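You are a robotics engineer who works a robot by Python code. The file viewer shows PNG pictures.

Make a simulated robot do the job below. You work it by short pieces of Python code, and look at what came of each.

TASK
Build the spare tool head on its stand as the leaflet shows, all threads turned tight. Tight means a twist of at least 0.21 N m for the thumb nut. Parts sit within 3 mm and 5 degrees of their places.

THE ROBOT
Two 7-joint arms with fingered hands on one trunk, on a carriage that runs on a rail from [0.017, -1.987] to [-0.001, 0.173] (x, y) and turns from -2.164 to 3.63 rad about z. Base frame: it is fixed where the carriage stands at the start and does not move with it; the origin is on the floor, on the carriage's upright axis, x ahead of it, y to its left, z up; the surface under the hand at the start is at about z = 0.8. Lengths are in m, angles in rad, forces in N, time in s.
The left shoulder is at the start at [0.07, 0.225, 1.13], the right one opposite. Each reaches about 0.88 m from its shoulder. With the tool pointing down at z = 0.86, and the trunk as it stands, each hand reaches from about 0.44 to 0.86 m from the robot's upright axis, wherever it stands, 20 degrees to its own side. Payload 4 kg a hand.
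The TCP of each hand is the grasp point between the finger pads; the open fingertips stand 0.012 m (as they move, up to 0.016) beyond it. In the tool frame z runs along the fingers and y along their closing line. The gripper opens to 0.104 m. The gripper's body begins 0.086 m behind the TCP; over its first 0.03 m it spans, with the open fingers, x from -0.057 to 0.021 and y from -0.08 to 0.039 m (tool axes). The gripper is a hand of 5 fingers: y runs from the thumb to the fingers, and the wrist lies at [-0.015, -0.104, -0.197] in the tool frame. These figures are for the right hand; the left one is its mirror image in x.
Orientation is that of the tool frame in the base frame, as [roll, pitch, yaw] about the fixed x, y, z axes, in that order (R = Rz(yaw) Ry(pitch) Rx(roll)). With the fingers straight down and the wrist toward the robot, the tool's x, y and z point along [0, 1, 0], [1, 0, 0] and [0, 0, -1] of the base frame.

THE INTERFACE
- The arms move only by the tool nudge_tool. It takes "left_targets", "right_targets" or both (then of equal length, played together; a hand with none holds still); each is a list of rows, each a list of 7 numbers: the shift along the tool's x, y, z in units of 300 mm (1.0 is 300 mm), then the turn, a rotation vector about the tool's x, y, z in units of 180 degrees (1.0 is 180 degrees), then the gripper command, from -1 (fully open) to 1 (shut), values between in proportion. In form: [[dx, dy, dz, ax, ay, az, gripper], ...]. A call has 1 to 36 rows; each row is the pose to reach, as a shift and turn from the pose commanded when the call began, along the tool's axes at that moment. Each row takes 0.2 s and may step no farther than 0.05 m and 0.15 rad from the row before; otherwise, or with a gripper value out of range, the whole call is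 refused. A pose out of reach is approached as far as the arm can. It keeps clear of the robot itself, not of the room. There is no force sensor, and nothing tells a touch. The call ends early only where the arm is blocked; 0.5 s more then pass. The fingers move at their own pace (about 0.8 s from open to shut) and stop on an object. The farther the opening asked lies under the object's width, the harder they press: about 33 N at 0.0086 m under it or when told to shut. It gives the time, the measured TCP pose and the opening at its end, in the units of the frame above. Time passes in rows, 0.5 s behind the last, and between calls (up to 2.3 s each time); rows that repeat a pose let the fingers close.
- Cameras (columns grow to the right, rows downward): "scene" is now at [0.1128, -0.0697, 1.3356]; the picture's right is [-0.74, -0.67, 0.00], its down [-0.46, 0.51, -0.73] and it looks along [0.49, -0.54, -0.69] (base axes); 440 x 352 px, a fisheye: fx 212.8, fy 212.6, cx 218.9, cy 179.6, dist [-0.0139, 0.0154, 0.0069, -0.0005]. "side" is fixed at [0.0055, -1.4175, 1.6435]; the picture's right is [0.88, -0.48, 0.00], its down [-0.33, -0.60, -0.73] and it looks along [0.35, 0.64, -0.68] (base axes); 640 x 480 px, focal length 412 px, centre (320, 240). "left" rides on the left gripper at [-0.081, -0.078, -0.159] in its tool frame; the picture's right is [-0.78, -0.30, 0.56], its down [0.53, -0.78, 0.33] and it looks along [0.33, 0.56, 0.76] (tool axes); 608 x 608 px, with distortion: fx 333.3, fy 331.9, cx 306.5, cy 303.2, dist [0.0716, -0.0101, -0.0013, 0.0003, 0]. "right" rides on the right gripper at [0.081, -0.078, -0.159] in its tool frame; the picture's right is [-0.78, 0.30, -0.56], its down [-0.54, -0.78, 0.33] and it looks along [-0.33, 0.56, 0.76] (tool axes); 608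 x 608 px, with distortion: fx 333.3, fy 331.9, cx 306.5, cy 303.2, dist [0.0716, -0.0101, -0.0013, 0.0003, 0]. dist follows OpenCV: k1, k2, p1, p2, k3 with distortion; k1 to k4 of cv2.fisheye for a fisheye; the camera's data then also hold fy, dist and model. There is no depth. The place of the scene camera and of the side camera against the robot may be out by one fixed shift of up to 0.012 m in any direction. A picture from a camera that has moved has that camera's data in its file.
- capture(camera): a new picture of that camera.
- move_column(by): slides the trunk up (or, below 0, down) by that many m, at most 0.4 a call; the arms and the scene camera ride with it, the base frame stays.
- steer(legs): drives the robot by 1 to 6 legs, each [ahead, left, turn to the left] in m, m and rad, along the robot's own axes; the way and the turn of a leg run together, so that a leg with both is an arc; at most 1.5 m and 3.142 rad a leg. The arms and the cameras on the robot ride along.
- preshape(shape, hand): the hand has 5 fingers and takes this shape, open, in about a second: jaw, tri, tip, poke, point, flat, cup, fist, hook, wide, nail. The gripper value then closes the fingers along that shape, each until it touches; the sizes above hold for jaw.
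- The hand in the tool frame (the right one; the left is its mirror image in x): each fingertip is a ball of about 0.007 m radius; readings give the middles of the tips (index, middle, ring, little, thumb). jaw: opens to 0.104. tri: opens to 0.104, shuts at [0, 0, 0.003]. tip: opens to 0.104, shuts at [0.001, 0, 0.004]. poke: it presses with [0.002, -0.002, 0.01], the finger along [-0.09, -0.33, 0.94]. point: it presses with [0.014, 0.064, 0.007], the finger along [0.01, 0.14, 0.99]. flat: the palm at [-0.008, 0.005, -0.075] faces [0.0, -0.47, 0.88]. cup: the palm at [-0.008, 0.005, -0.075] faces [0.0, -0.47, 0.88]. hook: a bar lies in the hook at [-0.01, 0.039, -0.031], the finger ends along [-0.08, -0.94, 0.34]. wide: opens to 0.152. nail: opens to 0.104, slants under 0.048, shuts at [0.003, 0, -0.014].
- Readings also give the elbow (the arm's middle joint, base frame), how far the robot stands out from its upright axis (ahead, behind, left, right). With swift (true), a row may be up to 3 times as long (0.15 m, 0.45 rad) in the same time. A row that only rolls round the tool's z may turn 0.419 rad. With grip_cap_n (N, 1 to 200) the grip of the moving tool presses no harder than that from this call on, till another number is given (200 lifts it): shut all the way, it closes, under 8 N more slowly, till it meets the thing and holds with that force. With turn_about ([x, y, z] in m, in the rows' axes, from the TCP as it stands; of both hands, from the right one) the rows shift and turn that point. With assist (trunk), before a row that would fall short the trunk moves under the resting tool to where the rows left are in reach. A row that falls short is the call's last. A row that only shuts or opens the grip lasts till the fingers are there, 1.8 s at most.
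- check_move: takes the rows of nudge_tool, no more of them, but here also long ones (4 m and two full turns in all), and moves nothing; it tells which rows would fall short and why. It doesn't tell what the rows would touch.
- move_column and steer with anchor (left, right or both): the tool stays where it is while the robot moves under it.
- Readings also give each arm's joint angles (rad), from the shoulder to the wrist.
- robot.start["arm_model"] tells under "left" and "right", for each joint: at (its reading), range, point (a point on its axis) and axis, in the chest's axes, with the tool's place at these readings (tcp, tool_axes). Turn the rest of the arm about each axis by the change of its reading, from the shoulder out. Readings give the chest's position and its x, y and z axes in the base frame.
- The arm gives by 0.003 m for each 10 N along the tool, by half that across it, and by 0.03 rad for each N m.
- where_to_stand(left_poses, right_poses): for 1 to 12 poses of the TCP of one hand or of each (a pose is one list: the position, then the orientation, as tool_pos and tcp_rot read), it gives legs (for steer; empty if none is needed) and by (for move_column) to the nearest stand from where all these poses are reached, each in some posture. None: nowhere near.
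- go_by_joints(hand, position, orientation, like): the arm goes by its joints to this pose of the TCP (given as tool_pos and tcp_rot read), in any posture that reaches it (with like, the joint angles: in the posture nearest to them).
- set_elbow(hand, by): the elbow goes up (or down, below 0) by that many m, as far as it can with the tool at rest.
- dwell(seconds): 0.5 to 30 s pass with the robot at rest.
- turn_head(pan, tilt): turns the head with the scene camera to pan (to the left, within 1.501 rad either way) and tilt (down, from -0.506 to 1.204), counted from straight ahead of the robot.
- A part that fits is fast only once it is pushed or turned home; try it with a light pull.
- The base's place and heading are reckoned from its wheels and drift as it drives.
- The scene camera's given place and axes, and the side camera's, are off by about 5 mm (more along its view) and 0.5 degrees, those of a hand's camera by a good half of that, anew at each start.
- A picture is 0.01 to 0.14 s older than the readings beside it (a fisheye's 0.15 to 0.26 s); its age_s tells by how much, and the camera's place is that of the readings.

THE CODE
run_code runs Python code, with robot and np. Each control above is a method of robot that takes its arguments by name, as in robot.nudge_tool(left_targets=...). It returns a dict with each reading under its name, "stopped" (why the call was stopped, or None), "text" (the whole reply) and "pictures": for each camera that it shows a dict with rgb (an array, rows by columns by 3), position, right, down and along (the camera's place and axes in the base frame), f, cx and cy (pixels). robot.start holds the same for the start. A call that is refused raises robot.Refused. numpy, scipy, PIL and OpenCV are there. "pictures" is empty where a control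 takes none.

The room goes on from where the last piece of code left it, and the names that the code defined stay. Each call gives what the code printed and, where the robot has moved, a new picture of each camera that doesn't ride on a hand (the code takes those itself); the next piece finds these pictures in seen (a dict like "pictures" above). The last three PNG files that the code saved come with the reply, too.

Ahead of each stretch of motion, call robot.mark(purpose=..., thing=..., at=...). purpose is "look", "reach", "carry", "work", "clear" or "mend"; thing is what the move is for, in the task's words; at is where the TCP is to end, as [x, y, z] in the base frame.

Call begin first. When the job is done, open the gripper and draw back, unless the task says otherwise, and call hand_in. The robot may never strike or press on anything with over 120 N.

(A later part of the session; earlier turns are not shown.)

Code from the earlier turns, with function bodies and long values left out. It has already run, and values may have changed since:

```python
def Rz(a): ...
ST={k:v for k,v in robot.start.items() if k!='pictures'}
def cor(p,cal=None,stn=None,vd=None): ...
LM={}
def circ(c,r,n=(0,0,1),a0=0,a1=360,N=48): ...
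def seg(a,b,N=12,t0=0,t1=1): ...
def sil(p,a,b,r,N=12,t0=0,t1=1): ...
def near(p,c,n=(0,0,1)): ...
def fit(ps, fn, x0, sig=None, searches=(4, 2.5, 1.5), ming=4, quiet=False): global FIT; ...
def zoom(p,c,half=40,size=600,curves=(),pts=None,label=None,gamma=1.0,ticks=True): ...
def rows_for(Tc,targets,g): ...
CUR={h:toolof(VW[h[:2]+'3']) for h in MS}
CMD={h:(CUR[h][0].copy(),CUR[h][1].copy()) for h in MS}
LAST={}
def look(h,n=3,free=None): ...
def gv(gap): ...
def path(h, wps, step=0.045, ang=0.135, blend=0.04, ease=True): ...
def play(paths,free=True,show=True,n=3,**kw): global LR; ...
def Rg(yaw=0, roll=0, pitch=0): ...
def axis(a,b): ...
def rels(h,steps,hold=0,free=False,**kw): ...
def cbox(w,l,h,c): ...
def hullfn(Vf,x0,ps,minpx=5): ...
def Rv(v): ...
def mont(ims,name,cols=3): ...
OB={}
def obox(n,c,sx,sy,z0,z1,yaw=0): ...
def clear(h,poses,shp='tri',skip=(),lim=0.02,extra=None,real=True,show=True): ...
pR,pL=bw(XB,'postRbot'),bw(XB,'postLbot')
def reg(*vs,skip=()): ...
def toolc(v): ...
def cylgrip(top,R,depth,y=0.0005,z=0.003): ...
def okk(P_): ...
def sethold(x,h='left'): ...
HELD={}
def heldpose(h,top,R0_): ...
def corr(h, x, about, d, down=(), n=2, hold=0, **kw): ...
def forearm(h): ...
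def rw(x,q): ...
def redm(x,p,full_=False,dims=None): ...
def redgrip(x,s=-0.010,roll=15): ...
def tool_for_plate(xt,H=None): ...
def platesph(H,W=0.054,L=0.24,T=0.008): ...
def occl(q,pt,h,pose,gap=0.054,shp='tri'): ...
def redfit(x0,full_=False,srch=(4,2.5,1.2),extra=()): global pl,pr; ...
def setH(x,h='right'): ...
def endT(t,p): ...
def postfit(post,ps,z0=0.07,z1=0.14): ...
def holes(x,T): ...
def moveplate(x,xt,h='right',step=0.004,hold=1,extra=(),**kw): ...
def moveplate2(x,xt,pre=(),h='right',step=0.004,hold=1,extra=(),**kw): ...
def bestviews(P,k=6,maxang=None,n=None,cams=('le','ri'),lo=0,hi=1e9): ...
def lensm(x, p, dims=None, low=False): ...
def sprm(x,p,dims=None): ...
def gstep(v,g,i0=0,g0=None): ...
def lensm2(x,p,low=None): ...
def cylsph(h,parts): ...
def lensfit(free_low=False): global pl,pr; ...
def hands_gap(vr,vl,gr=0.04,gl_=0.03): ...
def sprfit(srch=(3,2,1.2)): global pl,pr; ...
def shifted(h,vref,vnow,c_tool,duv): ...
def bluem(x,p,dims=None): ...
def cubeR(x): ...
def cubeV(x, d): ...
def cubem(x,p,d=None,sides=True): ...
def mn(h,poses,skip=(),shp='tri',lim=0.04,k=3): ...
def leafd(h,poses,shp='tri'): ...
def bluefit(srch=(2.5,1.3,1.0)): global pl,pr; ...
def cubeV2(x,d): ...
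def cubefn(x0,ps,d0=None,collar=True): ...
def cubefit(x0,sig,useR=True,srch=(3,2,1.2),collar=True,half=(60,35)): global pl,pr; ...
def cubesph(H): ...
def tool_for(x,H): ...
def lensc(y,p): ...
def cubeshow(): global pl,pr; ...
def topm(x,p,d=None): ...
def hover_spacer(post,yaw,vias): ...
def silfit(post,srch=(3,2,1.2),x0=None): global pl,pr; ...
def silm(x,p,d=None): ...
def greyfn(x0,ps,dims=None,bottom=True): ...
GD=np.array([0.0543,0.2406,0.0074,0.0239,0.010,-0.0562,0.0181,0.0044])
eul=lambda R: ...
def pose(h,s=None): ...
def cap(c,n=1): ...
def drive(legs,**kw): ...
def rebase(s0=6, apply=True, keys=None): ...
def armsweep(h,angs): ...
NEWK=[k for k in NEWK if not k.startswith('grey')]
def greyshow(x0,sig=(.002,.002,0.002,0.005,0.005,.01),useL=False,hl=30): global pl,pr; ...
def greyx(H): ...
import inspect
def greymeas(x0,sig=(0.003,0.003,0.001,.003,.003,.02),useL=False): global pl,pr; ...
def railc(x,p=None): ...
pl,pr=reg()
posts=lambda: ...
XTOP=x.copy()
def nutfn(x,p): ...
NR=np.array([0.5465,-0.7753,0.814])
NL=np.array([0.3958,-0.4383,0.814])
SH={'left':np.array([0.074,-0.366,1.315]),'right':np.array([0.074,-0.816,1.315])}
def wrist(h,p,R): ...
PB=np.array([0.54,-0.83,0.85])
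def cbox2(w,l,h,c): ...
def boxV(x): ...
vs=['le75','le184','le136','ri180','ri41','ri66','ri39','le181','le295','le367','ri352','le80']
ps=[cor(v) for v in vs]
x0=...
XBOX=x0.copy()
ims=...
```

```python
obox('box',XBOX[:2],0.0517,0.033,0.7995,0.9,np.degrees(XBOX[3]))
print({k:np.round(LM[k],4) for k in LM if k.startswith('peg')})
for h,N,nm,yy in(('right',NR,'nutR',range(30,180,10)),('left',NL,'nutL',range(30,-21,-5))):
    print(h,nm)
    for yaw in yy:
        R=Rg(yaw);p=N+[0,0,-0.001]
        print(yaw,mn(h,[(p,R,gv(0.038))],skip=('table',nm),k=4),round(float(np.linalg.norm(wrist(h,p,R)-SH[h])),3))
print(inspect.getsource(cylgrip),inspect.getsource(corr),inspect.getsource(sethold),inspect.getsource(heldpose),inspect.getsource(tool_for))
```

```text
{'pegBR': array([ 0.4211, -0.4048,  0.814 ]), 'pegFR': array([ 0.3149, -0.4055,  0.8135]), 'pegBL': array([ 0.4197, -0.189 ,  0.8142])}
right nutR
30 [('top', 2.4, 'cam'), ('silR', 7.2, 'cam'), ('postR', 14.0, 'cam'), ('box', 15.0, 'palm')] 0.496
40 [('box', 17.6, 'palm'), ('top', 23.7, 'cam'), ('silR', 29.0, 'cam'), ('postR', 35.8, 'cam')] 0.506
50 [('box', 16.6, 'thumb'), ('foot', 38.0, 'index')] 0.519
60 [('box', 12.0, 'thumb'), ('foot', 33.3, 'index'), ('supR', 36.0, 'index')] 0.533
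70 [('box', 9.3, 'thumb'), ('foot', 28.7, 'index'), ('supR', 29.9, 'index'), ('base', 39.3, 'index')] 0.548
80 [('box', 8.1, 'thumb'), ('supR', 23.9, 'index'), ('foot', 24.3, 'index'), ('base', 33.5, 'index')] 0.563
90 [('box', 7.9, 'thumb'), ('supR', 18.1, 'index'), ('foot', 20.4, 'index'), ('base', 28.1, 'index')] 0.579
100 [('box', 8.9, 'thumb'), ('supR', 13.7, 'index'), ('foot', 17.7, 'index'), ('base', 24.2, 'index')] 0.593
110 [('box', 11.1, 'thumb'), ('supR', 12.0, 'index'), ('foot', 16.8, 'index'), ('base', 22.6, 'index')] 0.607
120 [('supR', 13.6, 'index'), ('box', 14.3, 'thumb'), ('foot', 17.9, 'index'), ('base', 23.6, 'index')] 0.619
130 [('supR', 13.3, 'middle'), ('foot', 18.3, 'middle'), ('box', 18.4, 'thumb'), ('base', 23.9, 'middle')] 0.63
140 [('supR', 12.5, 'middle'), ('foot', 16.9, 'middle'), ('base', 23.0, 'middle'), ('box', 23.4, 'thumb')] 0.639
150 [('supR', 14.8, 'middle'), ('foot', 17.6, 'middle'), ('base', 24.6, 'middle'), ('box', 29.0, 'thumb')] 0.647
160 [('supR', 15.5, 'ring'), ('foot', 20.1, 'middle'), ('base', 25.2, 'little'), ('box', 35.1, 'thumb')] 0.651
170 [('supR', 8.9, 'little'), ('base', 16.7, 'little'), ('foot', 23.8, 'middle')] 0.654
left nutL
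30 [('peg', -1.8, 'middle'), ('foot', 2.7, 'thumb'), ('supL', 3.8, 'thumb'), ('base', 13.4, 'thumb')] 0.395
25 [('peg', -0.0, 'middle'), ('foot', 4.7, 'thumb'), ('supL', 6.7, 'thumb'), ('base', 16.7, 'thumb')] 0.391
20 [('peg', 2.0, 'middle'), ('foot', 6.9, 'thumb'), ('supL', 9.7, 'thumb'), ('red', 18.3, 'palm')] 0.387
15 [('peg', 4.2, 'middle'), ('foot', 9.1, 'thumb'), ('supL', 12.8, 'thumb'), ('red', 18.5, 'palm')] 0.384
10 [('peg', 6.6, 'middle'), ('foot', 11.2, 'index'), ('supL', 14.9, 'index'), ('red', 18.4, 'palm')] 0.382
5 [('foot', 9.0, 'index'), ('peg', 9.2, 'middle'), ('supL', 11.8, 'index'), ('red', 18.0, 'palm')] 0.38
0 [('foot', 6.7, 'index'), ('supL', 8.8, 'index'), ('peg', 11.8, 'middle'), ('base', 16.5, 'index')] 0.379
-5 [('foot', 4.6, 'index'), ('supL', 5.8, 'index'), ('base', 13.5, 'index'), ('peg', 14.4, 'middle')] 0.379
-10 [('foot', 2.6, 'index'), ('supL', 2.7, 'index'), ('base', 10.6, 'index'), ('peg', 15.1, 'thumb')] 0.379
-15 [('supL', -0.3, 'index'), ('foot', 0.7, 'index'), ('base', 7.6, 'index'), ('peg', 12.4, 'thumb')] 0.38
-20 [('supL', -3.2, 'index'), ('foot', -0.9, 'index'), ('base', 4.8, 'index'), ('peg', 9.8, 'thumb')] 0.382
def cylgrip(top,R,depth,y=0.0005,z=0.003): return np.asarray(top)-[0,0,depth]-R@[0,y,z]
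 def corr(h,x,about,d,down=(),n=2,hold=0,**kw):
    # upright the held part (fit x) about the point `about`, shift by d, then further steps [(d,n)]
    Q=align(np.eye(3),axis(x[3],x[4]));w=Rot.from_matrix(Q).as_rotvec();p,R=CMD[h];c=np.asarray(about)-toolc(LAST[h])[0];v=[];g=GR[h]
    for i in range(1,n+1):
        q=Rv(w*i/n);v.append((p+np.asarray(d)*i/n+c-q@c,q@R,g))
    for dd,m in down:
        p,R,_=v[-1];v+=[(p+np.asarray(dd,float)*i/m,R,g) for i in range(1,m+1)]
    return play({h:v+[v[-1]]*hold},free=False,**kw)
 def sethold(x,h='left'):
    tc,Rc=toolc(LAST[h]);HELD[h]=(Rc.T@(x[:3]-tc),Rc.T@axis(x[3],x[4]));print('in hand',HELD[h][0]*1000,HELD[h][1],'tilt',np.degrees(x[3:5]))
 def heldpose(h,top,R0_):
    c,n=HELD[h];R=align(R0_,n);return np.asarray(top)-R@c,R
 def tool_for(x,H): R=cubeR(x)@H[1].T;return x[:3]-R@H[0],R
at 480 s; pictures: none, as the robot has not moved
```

```python
for k in('nutR',):
    if k in NEWK: NEWK.remove(k)
Rt=Rg(50);pg=np.array([NR[0],NR[1],0.8128])-Rt@np.array([0,0.0005,0]);g38=gv(0.038)
v=path('right',[(np.array([0.52,-0.73,1.05]),Rg(30),g38),(pg+[0,0.003,0.14],Rt,g38),(pg+[0,0,0.06],Rt,g38,0.03),(pg+[0,0,0.017],Rt,g38,0.018)],blend=0.05)
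v=gstep(v,g38,1)
clear('right',v,lim=0.03,real=False,skip=('table',))
robot.mark(purpose='reach',thing='right thumb nut',at=[float(a) for a in pg])
def nutm(x,p):
    c=x[:3];n=axis(x[3],x[4]);a=near(p,c,n)
    return [circ(c,0.0138,n,N=30),circ(c,0.0047,n,N=14),circ(c-n*0.0102,0.0138,n,a-70,a+70,N=12)]
def nutshow(x0,h='right',sig=(0.003,0.003,0.001,0,0),both=True,extra=(),searches=(5,3,1.8,1.0)):
    global pl,pr
    look('left' if h=='right' else 'right');pl,pr=reg();ph,po=(pr,pl) if h=='right' else (pl,pr);ps=[ph,po] if both else [ph]
    x=fit(ps,nutm,x0,list(sig),searches=searches);tc,Rc=toolc(LAST[h])
    print('nut in hand',np.round(Rc.T@(x[:3]-tc)*1000,1),'tilt',np.round(np.degrees(x[3:5]),2),'tips',[ST[h+'_fingertips'][i] for i in(0,1,4)])
    mont([zoom(p,x[:3]-[0,0,0.005],0.04*333/np.linalg.norm(p['position']-x[:3]),800,nutm(x,p)+list(extra),gamma=0.7) for p in(ph,po)],'a.png',2);return x
if okk({'right':v}):
    play({'right':v},free=True,grip_cap_n=10);forearm('right')
    xn=nutshow(np.r_[NR,0,0])
```

```text
right clear: {'nutR': (np.float64(10.6), 'index', 12), 'box': (np.float64(17.1), 'thumb', 12)}
every row is in reach
right ri368 t 483.5 p [ 0.5437 -0.7785  0.8327] rot [ 0.    0.15 49.88] meas-cmd [-1.5 -2.3  3.2] [-0.04 -0.29 -0.19] gap 0.0387 chest z 1.3134
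right forearm {} wrist [ 0.4885 -0.8673  1.03  ] elbow [ 0.2748 -1.0558  1.1737]
le369 9 lm, med 0.52 [-0.7 -0.1  0.4 -0.4 -0.1  0.1]
ri368 1 lm, med 2.01 [0. 0. 0. 0. 0. 0.]
fit [ 0.545  -0.7769  0.8135  0.      0.    ] sd [0.24 0.14 0.35 0.   0.  ] inl 78/112 med 0.23
nut in hand [ 0.   2.1 19.2] tilt [0. 0.] tips [[0.0085, 0.0261, 0.0036], [-0.008, 0.0257, 0.0038], [0.0001, -0.0267, 0.0034]]
at 484 s; pictures: scene, side, a.png
```

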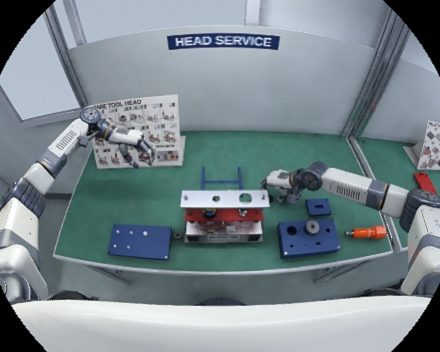

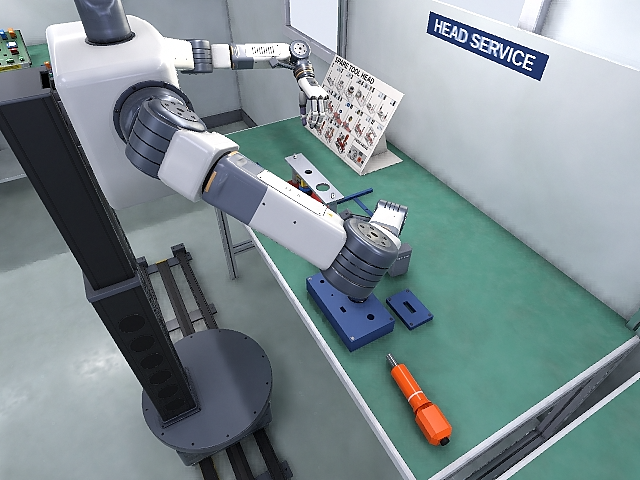

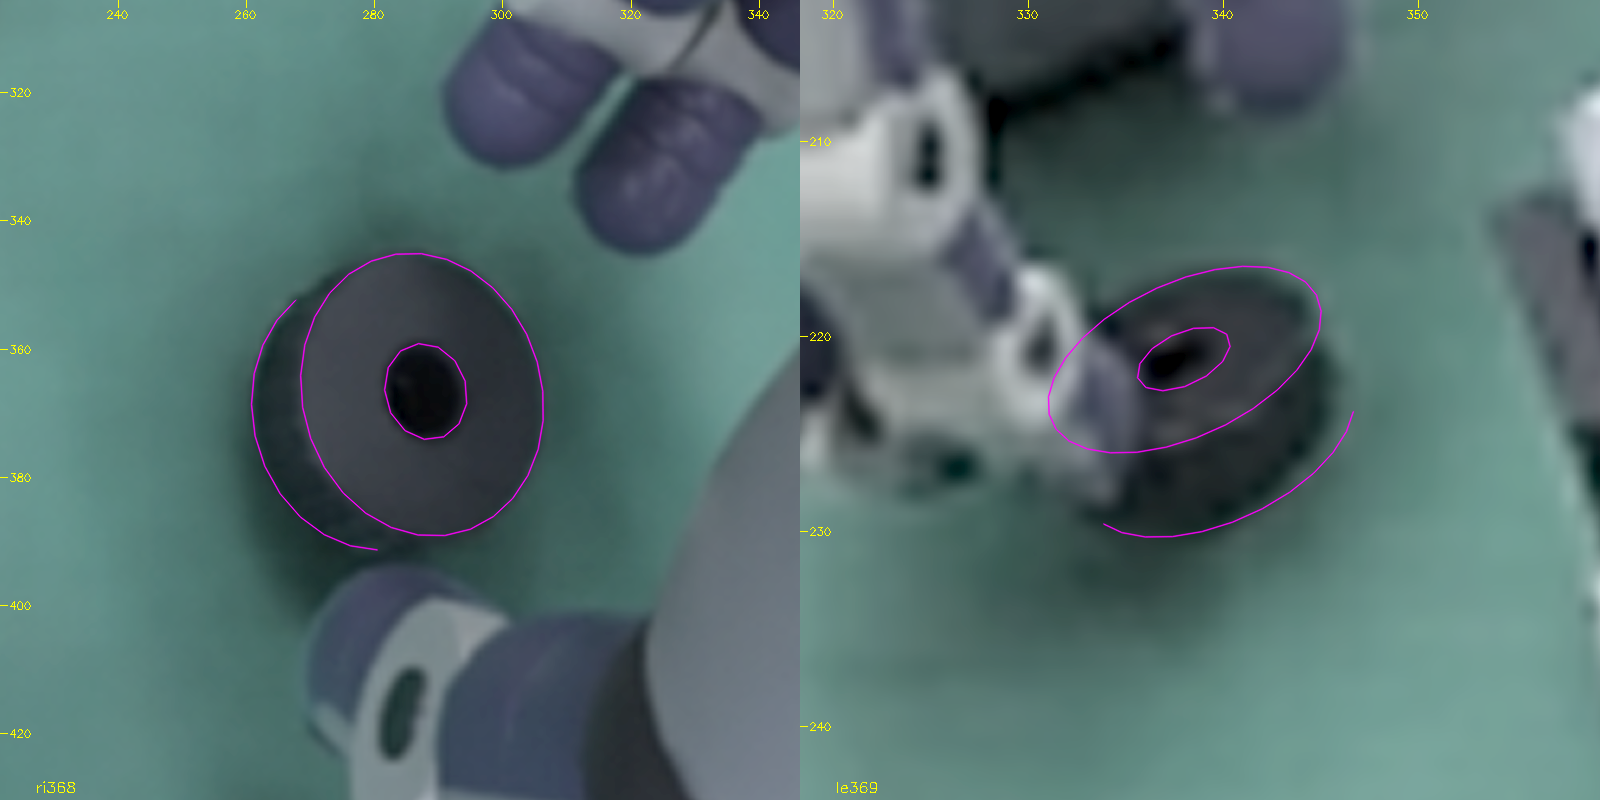

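```python
p,R=CMD['right'];d=R@np.array([0.0002,0.0014,0.0])
v=[(p+d+[0,0,-0.009],R,g38),(p+d+[0,0,-0.017],R,g38),(p+d+[0,0,-0.0198],R,g38),(p+d+[0,0,-0.0198],R,1.0)]
play({'right':v},free=False,grip_cap_n=10)
xn=nutshow(xn,sig=(0.003,0.003,0.001,0.03,0.03),both=False)
```

```text
right ri370 t 486.6 p [ 0.5465 -0.775   0.8123] rot [-0.1   0.22 49.81] meas-cmd [ 0.5 -0.   2.6] [-0.16 -0.33 -0.27] gap 0.0214 chest z 1.3134
le371 11 lm, med 0.48 [-0.7 -0.1  0.4 -0.5 -0.1  0. ]
ri370 2 lm, med 1.58 [0. 0. 0. 0. 0. 0.]
fit [ 0.5466 -0.7742  0.8136 -0.0085 -0.0006] sd [ 0.62  0.19  0.88 21.08 26.15] inl 24/56 med 0.31
nut in hand [ 0.4  0.6 -1.2] tilt [-0.49 -0.03] tips [[0.0089, 0.0163, 0.0039], [-0.0091, 0.017, 0.004], [0.0001, -0.019, 0.0021]]
at 487 s; pictures: scene, side, a.png
```

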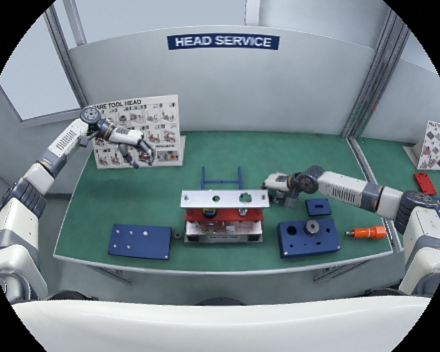

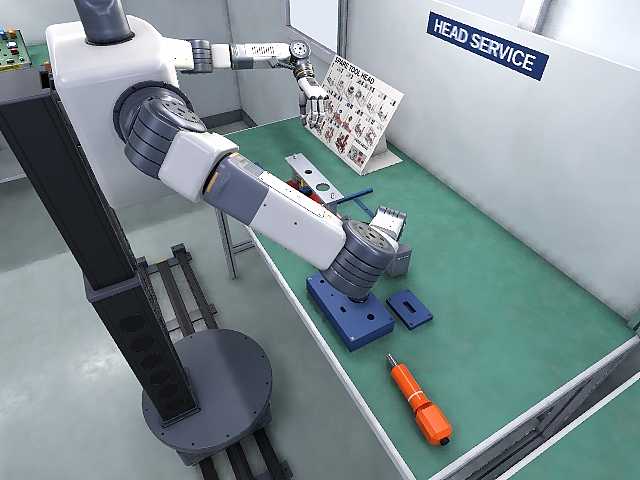

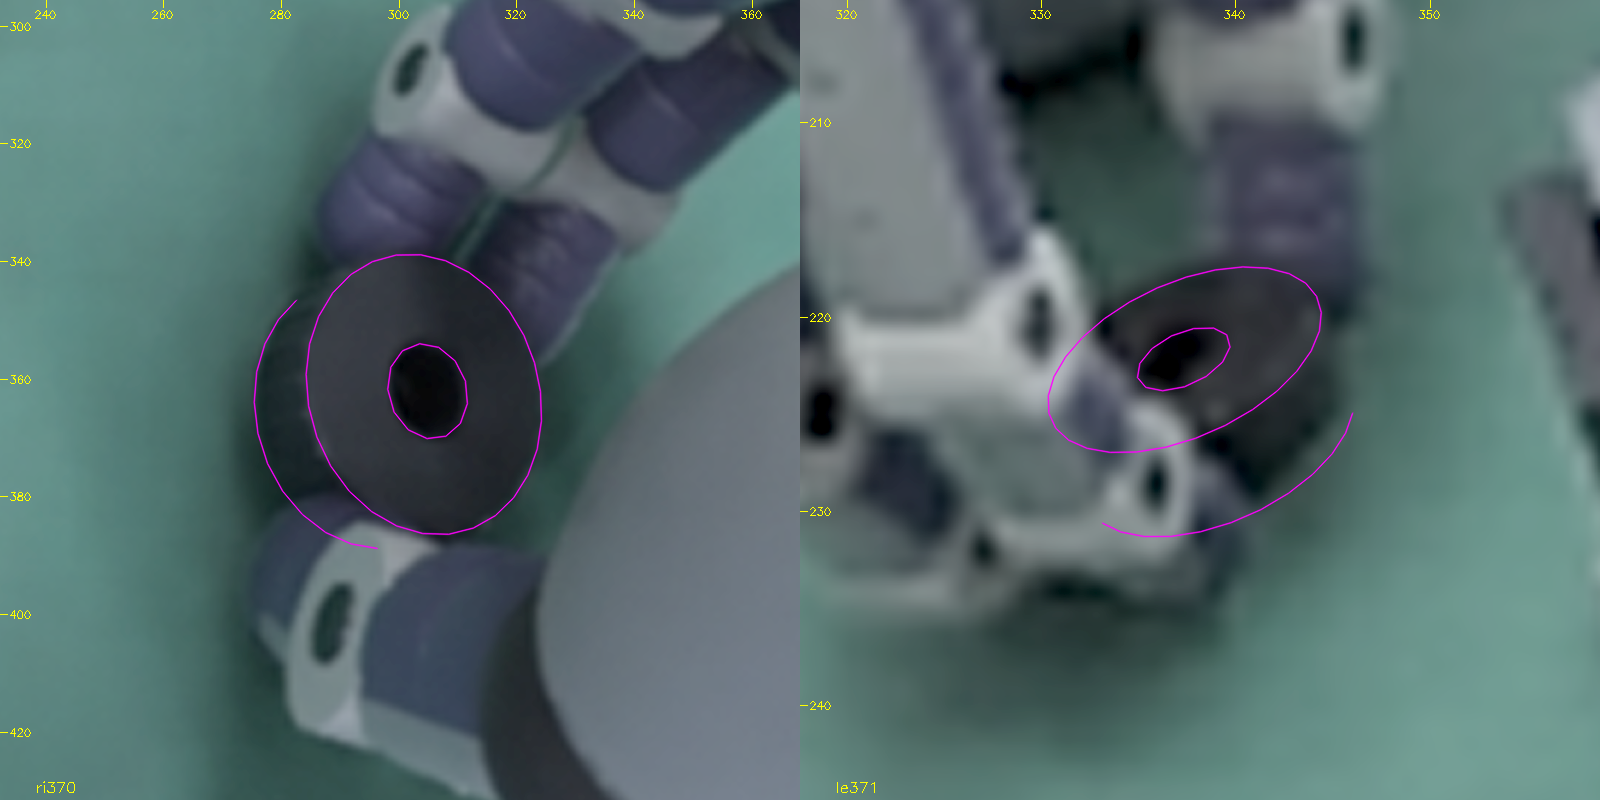

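```python
sethold(xn,'right');OB.pop('nutR',None)
PT={'R':np.array([pR[0]+0.0002,pR[1],1.0123]),'L':np.array([pL[0]+0.0002,pL[1],1.0123])}
c=CUR['right'][0]
for y0 in(180,200,220,240,260):
    w=[(c+[0,0,0.12],Rg(50)),(np.array([0.52,-0.76,1.05]),Rg(90)),(np.array([0.47,-0.72,1.06]),Rg(150)),(PT['R']+[0,0,0.04],Rg(y0)),(PT['R']+[0,0,0.015],Rg(y0))]+[(PT['R']+[0,0,0.012],Rg(y)) for y in np.linspace(y0,-40,12)[1:]]
    r=robot.check_move(right_targets=[[float(a) for a in r_] for r_ in rows_for(CMD['right'],w,1.0)]);print(y0,r['text'][:420].replace('\n',' | '))
print(ST['right_joints'] if 'right_joints' in ST else list(ST.keys()))
print([ (j['at'],j['range']) for j in robot.start['arm_model']['right']['joints']] if 'joints' in robot.start['arm_model']['right'] else robot.start['arm_model']['right'])
```

```text
in hand [ 0.3877  0.6082 -1.2339] [ 0.0043 -0.0098 -0.9999] tilt [-0.4857 -0.0336]
180 every row is in reach | right fingertips at the last pose, as now bent (base frame): [[0.455, -0.707, 1.02], [0.443, -0.721, 1.02], [0.415, -0.718, 1.088], [0.406, -0.727, 1.093], [0.421, -0.691, 1.021]]
200 every row is in reach | right fingertips at the last pose, as now bent (base frame): [[0.455, -0.707, 1.02], [0.443, -0.721, 1.02], [0.415, -0.718, 1.088], [0.406, -0.727, 1.093], [0.421, -0.691, 1.021]]
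220 every row is in reach | right fingertips at the last pose, as now bent (base frame): [[0.455, -0.707, 1.02], [0.443, -0.721, 1.02], [0.415, -0.718, 1.088], [0.406, -0.727, 1.093], [0.421, -0.691, 1.021]]
240 right hand would fall short: row 4, 5, 6 (row 4: joint 6, 7 at its end (1 is at the shoulder); short by 0.007 m and 0.681 rad; another posture of the arm reaches the last pose; with assist the robot looks for a place from which the rows are in reach) | right fingertips at the last pose, as now bent (base frame): [[0.455, -0.707, 1.02], [0.443, -0.721, 1.02], [0.415, -0.718, 1.088], [0.406, -0.727, 1.093], [0.421, -0.69
260 right hand would fall short: row 4, 5, 6, 7 (row 4: joint 6, 7 at its end (1 is at the shoulder); short by 0.004 m and 0.332 rad; another posture of the arm reaches the last pose; with assist the robot looks for a place from which the rows are in reach) | right fingertips at the last pose, as now bent (base frame): [[0.455, -0.707, 1.02], [0.443, -0.721, 1.02], [0.415, -0.718, 1.088], [0.406, -0.727, 1.093], [0.421, -0
['stopped', 'text', 'time_s', 'left_tool_pos', 'left_tcp_rot', 'left_finger_gap', 'left_shape', 'left_fingertips', 'left_joint angles', 'left_elbow', 'right_tool_pos', 'right_tcp_rot', 'right_finger_gap', 'right_shape', 'right_fingertips', 'right_joint angles', 'right_elbow', "right joints allow a turn about the tool's z of", 'trunk travel left (down, up)', 'robot x, y, heading', 'stands out', 'chest position', 'chest axes', 'head pan, tilt']
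{'at': [0.07837, 1.28421, 0.7004, 2.10975, 1.41983, -1.78984, 0.35168], 'range': [[-1.15192, 2.96706], [-0.40143, 2.56563], [-2.56563, 2.56563], [0.03491, 2.51327], [-2.86234, 2.86234], [-2.00713, 2.00713], [-3.00197, 3.00197]], 'point': [[0.07, -0.155, 0.0], [0.07, -0.225, 0.0], [0.0722, -0.3228, -0.0288], [0.0918, -0.5548, -0.0823], [0.1611, -0.5387, -0.006], [0.2919, -0.4656, 0.1518], [0.325, -0.4656, 0.1079]], 'axis': [[0.0, -1.0, 0.0], [-0.9969, 0.0, -0.0784], [0.0222, -0.9592, -0.2819], [-0.7, -0.2162, 0.6806], [0.6012, 0.3359, 0.725], [0.2757, -0.9388, 0.2063], [0.6014, 0.001, -0.7989]], 'slides': [False, False, False, False, False, False, False], 'tcp': [0.3962, -0.4504, -0.0455], 'tool_axes': [[-0.0005, 1.0, 0.0009], [1.0, 0.0005, -0.0005], [-0.0005, 0.0009, -1.0]]}
at 487 s; pictures: scene, side
```

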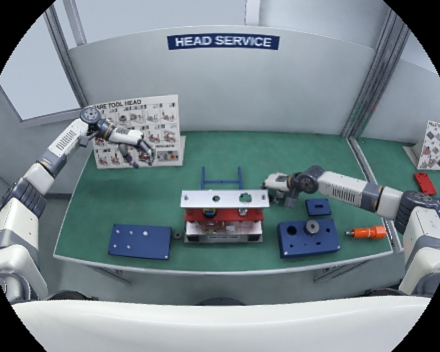

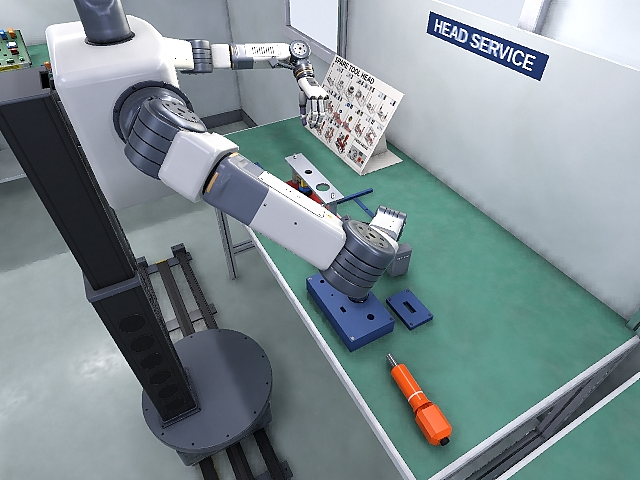

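```python
def nutsph(h):
    c,n=HELD[h];return np.array([np.r_[c-n*0.007,0.014]])
ph,Rh=heldpose('right',PT['R']+[0,0,0.0144+0.007],Rg(185));Rh=Rg(185);ph=PT['R']+[0,0,0.0214]-Rh@HELD['right'][0]
c,Rc=CUR['right']
v=path('right',[(c+[0,0.002,0.03],Rc,None,0.015),(c+[-0.003,0.006,0.13],Rc,None),(np.array([0.52,-0.755,1.03]),Rg(90),None),(np.array([0.465,-0.715,1.06]),Rg(165),None),(ph+[0,0,0.015],Rh,None),(ph,Rh,None,0.012)],blend=0.04)
clear('right',v,extra=nutsph('right'),lim=0.03,real=False,skip=('table',));print(len(v))
robot.mark(purpose='carry',thing='right thumb nut',at=[float(a) for a in ph-[0,0,0.008]])
def postc(k): return [(circ(PT[k],0.003),1)]+[(s,1) for s in [seg(PT[k],PT[k]-[0,0,0.0135],2)]]
if okk({'right':v}):
    play({'right':v},free=True);forearm('right');print(ST['right_joint angles'],ST["right joints allow a turn about the tool's z of"])
    tc,Rc=toolc(LAST['right']);xn=nutshow(np.r_[tc+Rc@HELD['right'][0],0,0],sig=(0.003,0.003,0.002,0.05,0.05),extra=postc('R'));print('off post',(xn[:3]-PT['R'])*1000)
```

```text
right clear: {'postR': (np.float64(0.4), 'held', 23), 'top': (np.float64(13.9), 'held', 23), 'box': (np.float64(19.1), 'thumb', 0), 'silR': (np.float64(21.9), 'held', 23)}
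24
every row is in reach
right ri372 t 492.1 p [ 0.4369 -0.6992  1.0302] rot [   0.      0.19 -175.08] meas-cmd [-0.2  0.7  0.9] [-0.02 -0.48 -0.28] gap 0.0216 chest z 1.3139
right forearm {} wrist [ 0.5386 -0.6754  1.2276] elbow [ 0.3852 -0.953   1.2715]
[1.438, 0.464, -1.642, 1.578, 2.004, -1.772, -2.087] [4.538, -1.222]
le373 10 lm, med 0.51 [-0.6 -0.1  0.5 -0.2 -0.   0.6]
ri372 5 lm, med 0.35 [ 0.7  0.3  0.6  0.   1.  -1. ]
fit [ 0.4363 -0.6993  1.0327 -0.0223  0.0195] sd [ 0.18  0.15  0.15 18.92 14.42] inl 73/112 med 0.20
nut in hand [ 1.1  0.2 -2.5] tilt [-1.28  1.12] tips [[0.0089, 0.0163, 0.0039], [-0.0089, 0.016, 0.004], [0.0019, -0.0189, 0.0031]]
off post [ 1.2626  3.388  20.3937]
at 492 s; pictures: scene, side, a.png
```

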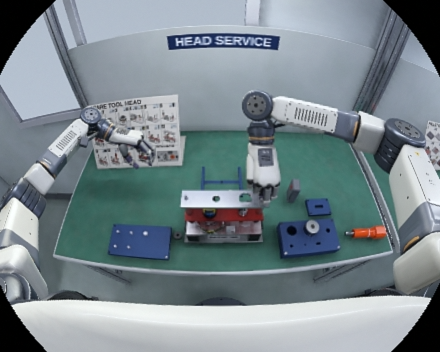

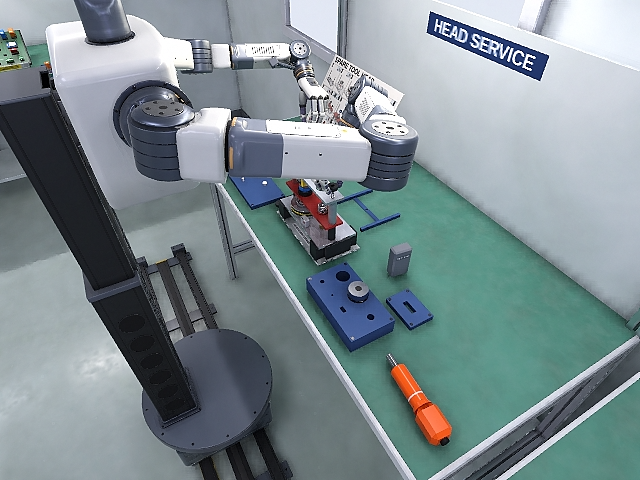

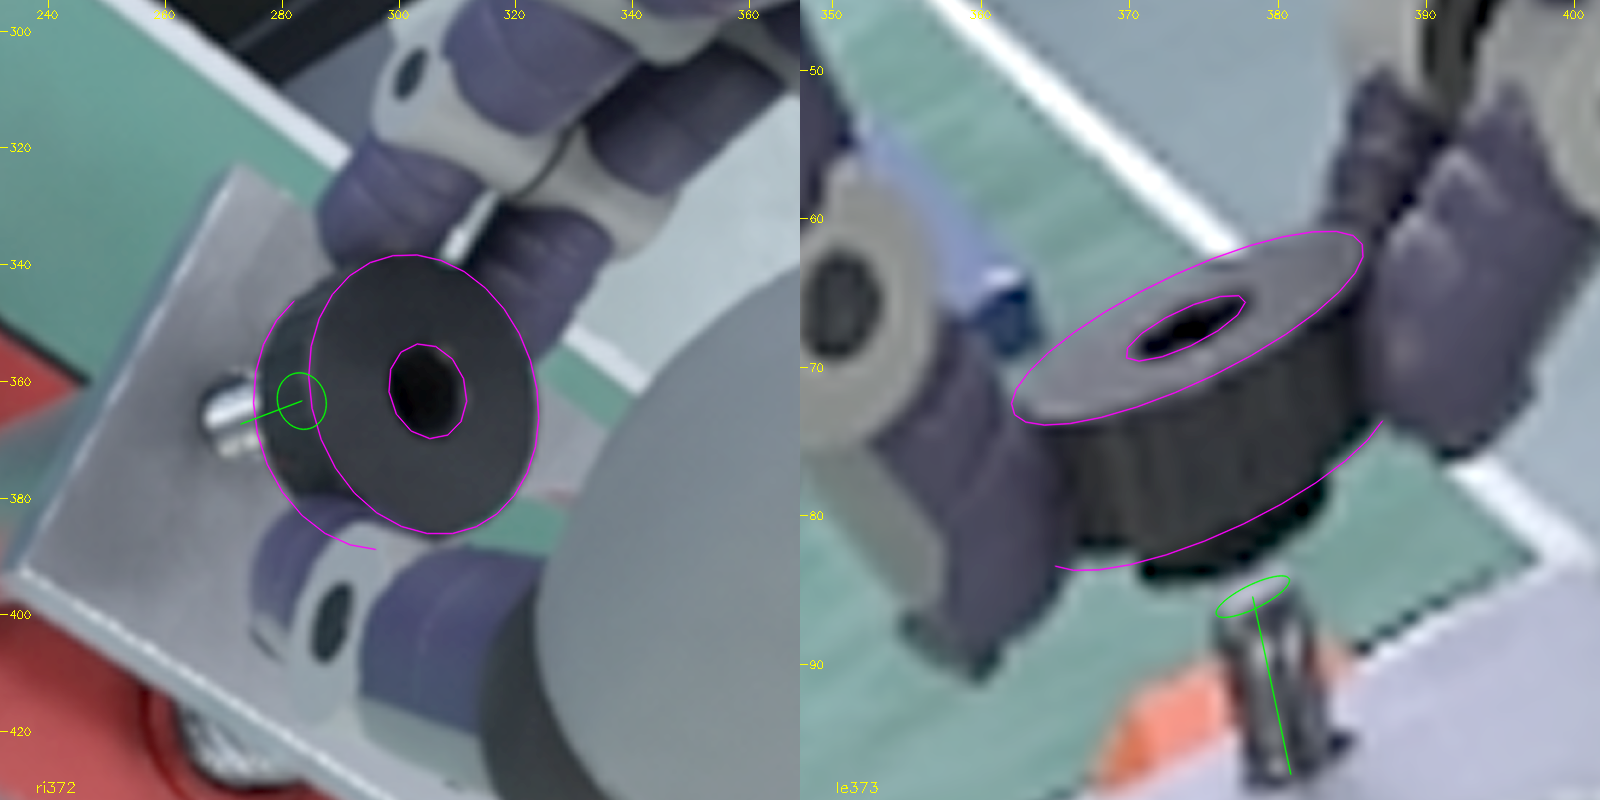

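```python
def topshift(p,k,show=False):
    s=1 if k=='L' else -1;W,L,T,ym,rm,yb,rb,rh=GD
    def fn(d,p):
        x=XTOP.copy();x[3:5]=0;x[:3]+=d;n=np.array([0,0,1.])
        o=[seg(rw(x,[t*W/2,s*L/2,0]),rw(x,[t*W/2,s*0.02,0]),40,0.02,1) for t in(1,-1)]+[seg(rw(x,[-W/2,s*L/2,0]),rw(x,[W/2,s*L/2,0]),24,0.05,0.95)]
        o+=[circ(rw(x,[0,yb,0]),rb,n,N=26)] if k=='R' else [circ(rw(x,[0,ym,0]),rm,n,N=18)]
        return o
    d=fit([p],fn,np.zeros(3),[0.002,0.002,0.0004],searches=(3,2,1.2),quiet=True);print(p['name'],'plate shift',np.round(d*1000,2),'inl',FIT['inl'],'sd',np.round(FIT['sd']*1000,2))
    return d,fn(d,p)
dr,cr=topshift(pr,'R');dl,cl=topshift(pl,'R')
def postsil(x,p): return sil(p,[x[0],x[1],1.000],[x[0],x[1],1.0100],0.004,N=8)+[circ([x[0],x[1],1.0123],0.003,N=12)]
xp=fit([pl],postsil,PT['R'][:2],[0.002,0.0003],searches=(2,1.2,0.8))
mont([zoom(pr,PT['R'],110,900,cr+[(circ(PT['R']+dr-[0,0,0.0135],0.004),1)]+[(s,1) for s in sil(pr,PT['R']+dr-[0,0,0.0135],PT['R']+dr,0.004)]),zoom(pl,PT['R'],30,900,cl+[(s,1) for s in postsil(xp,pl)])],'a.png',2)
```

```text
ri372 plate shift [ 0.28 -0.22 -0.05] inl 79 sd [0.14 0.15 0.36]
le373 plate shift [-0.28 -1.29 -0.26] inl 112 sd [0.19 0.96 0.31]
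fit [ 0.4347 -0.7027] sd [0.27 0.29] inl 23/28 med 0.17
at 492 s; pictures: a.png
```

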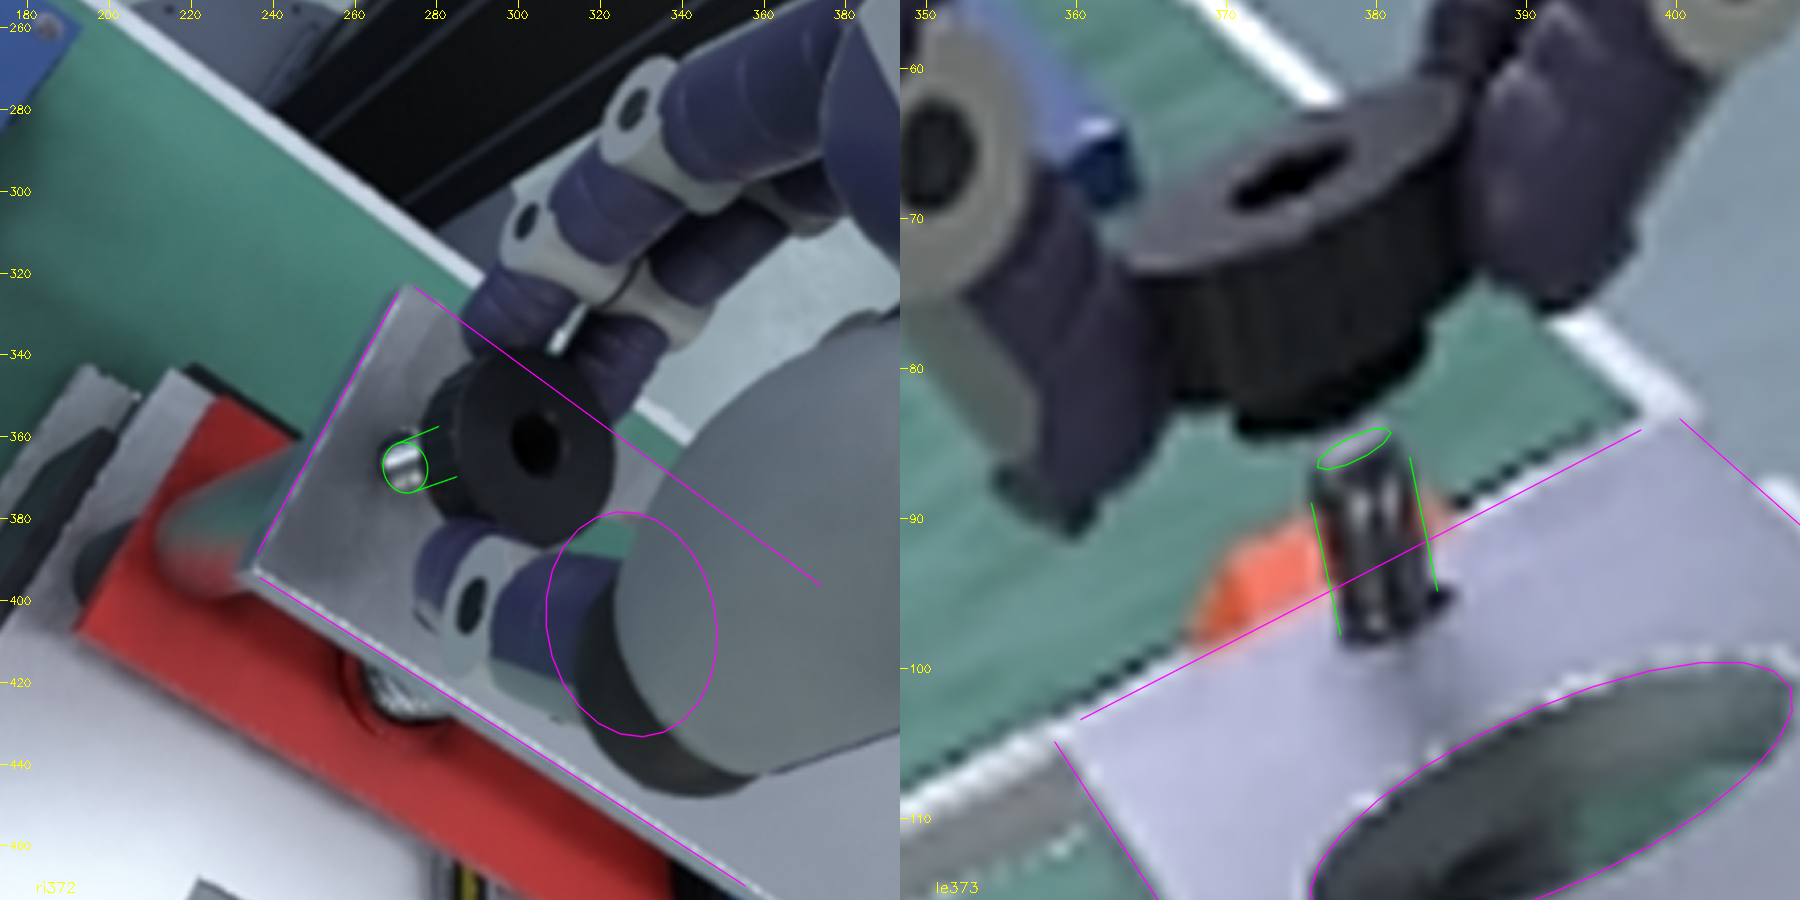

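```python
PT['R']=np.array([0.4349,-0.7028,1.0123])
d=PT['R']-xn[:3];d[2]=-0.0038
rels('right',[((d[0],d[1],-0.001),1),((0,0,d[2]+0.001),1)],hold=0)
tc,Rc=toolc(LAST['right']);xn=nutshow(np.r_[tc+Rc@[0.001,0.0002,-0.0023],0,0],sig=(0.002,0.002,0.002,0.04,0.04),extra=postc('R'));print('off post',(xn[:3]-PT['R'])*1000)
dr,cr=topshift(pr,'R');dl,cl=topshift(pl,'R')
```

```text
right ri374 t 492.9 p [ 0.4358 -0.7017  1.0264] rot [  -0.16    0.18 -175.14] meas-cmd [0.  1.7 0.9] [ 0.14 -0.46 -0.34] gap 0.0216 chest z 1.3148
le375 9 lm, med 0.43 [-0.7 -0.1  0.4 -0.3 -0.1  0.1]
ri374 4 lm, med 0.19 [-0.1  0.1  0.2 -0.1 -0.2  0.1]
fit [ 0.436  -0.7029  1.0287 -0.0219  0.0197] sd [ 0.17  0.15  0.14 16.32 13.65] inl 73/112 med 0.16
nut in hand [ 1.2 -0.  -2.6] tilt [-1.26  1.13] tips [[0.0089, 0.0163, 0.0039], [-0.0089, 0.016, 0.004], [0.0019, -0.0189, 0.0031]]
off post [ 1.1132 -0.1008 16.3854]
ri374 plate shift [ 0.07 -0.31 -0.03] inl 77 sd [0.14 0.15 0.35]
le375 plate shift [-0.08 -1.43 -0.21] inl 111 sd [0.19 0.96 0.31]
at 493 s; pictures: scene, side, a.png
```

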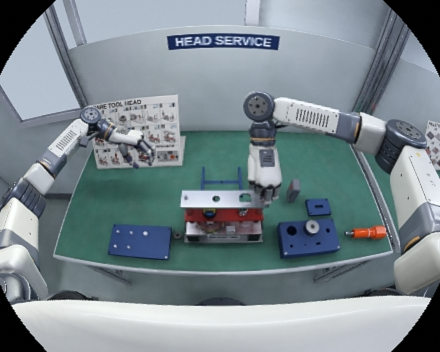

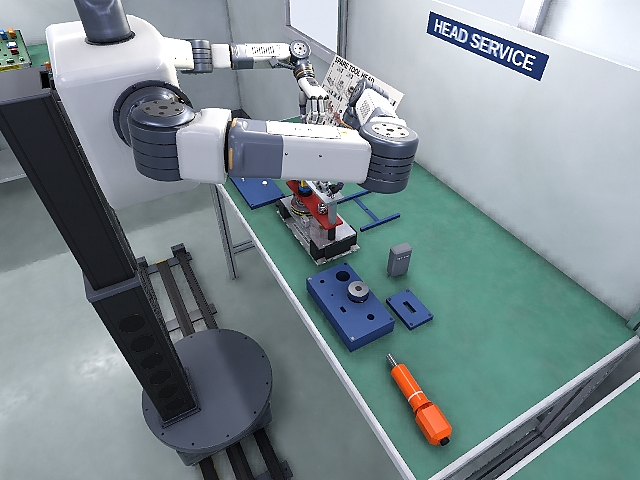

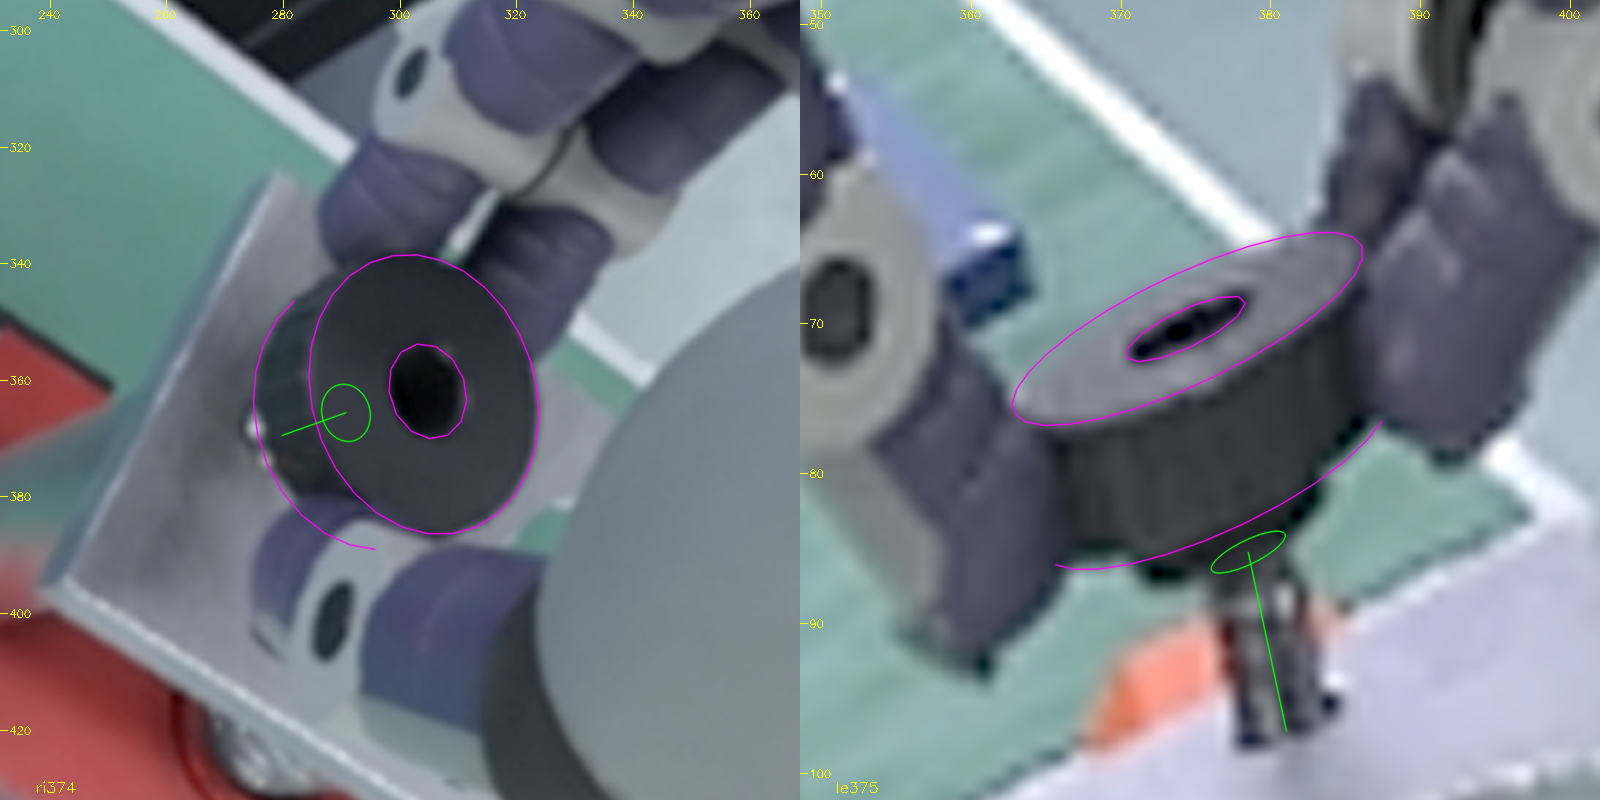

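```python
rels('right',[((-0.0012,0,-0.0008),1),((0,0,-0.0044),2)],hold=0)
tc,Rc=toolc(LAST['right']);xn=nutshow(np.r_[tc+Rc@[0.001,0.0002,-0.003],0,0],sig=(0.002,0.002,0.002,0.05,0.05),extra=postc('R'));print('off post',(xn[:3]-PT['R'])*1000)
dr,cr=topshift(pr,'R')
```

```text
right ri376 t 494.0 p [ 0.4338 -0.7024  1.0193] rot [  -0.01    0.25 -175.15] meas-cmd [-0.7  1.  -1. ] [-0.   -0.54 -0.34] gap 0.0216 chest z 1.3148
le377 9 lm, med 0.46 [-0.7 -0.1  0.4 -0.3 -0.1  0.1]
ri376 4 lm, med 0.31 [ 0.6  0.5 -0.3 -0.7  0.6 -0.8]
fit [ 0.4342 -0.7026  1.0224 -0.0166  0.0194] sd [ 0.17  0.17  0.14 16.4  14.45] inl 82/112 med 0.23
nut in hand [ 1.   0.1 -2.7] tilt [-0.95  1.11] tips [[0.0089, 0.0163, 0.0039], [-0.0089, 0.016, 0.004], [0.0019, -0.0189, 0.0031]]
off post [-0.7325  0.245  10.1074]
ri376 plate shift [-0.06 -0.3   0.01] inl 75 sd [0.14 0.16 0.36]
at 494 s; pictures: scene, side, a.png
```

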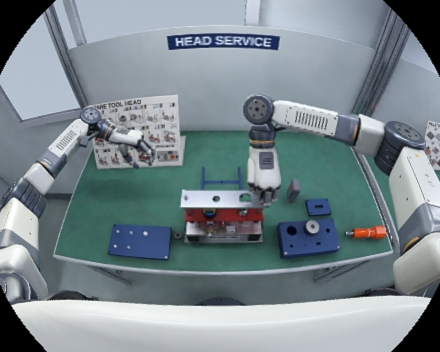

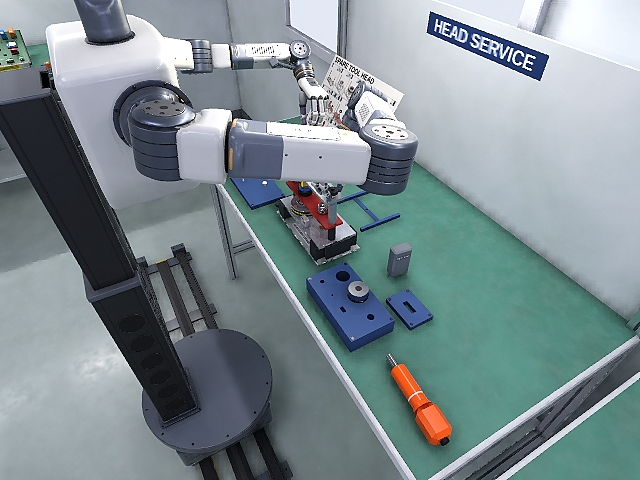

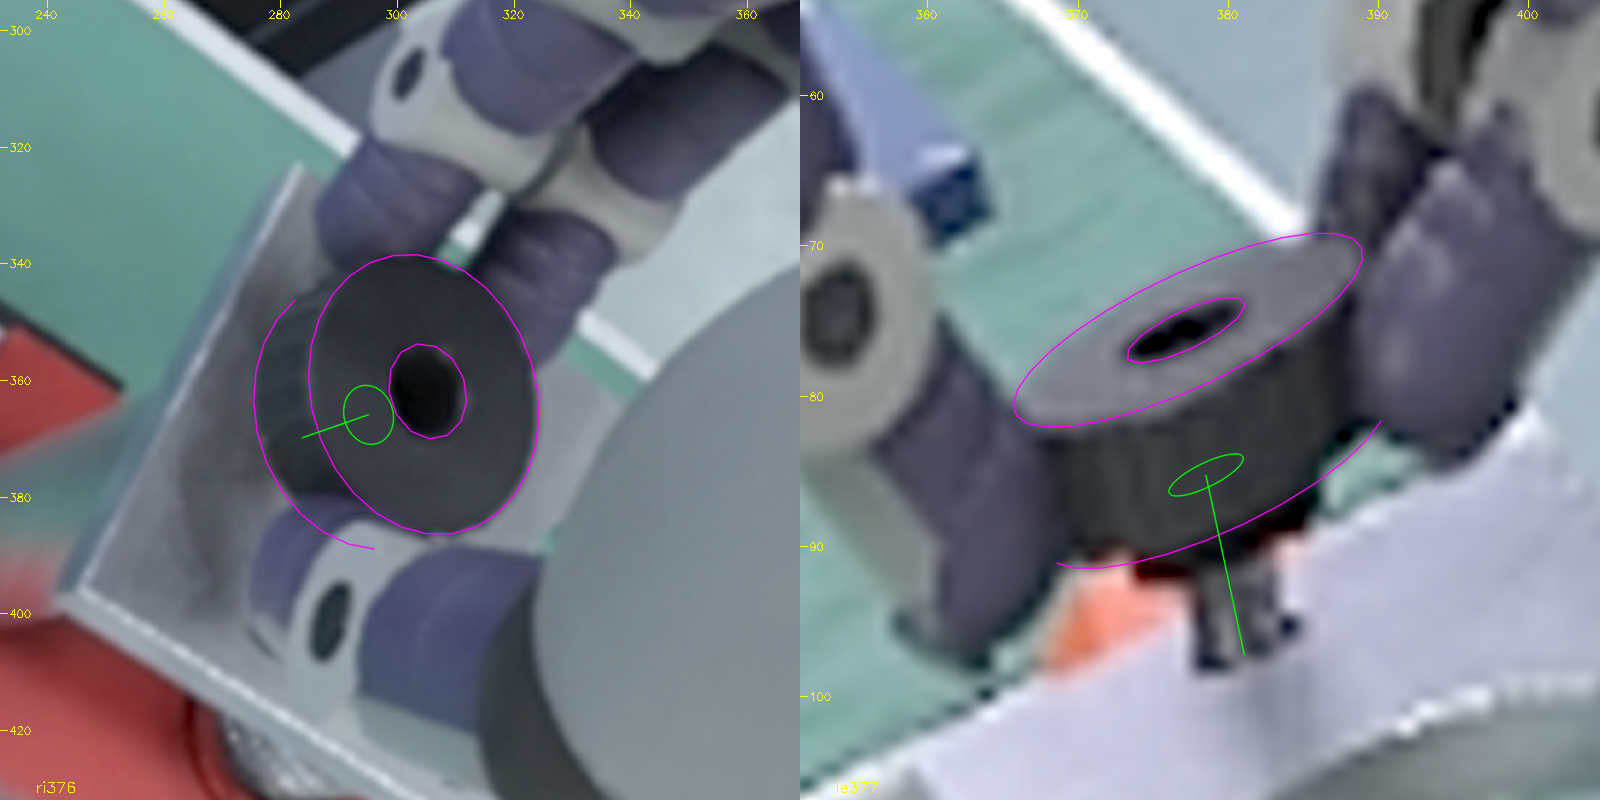

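```python
rels('right',[((0.0004,-0.0002,-0.0065),3)],hold=0)
tc,Rc=toolc(LAST['right']);xn=nutshow(np.r_[tc+Rc@[0.001,0.0002,-0.003],0,0],sig=(0.002,0.002,0.002,0.05,0.05),extra=postc('R'));print('off post',(xn[:3]-PT['R'])*1000)
dr,cr=topshift(pr,'R')
```

```text
right ri378 t 495.0 p [ 0.4361 -0.7027  1.0166] rot [  -0.07    0.19 -175.16] meas-cmd [1.1 0.9 2.8] [ 0.05 -0.48 -0.36] gap 0.0216 chest z 1.3149
le379 8 lm, med 0.47 [-0.3 -0.8  0.3  1.1 -0.5 -0.6]
ri378 5 lm, med 0.30 [ 0.5  0.1  1.   0.7  0.7 -0.8]
fit [ 0.435  -0.7027  1.0185 -0.0065 -0.0006] sd [ 0.17  0.15  0.15 16.83 14.23] inl 78/112 med 0.20
nut in hand [ 0.8  0.3 -2.3] tilt [-0.37 -0.03] tips [[0.0089, 0.0161, 0.0028], [-0.0093, 0.0162, 0.0022], [0.0019, -0.0189, 0.0031]]
off post [0.1108 0.0601 6.2113]
ri378 plate shift [ 0.24  0.79 -0.04] inl 72 sd [0.15 0.16 0.36]
at 495 s; pictures: scene, side, a.png
```

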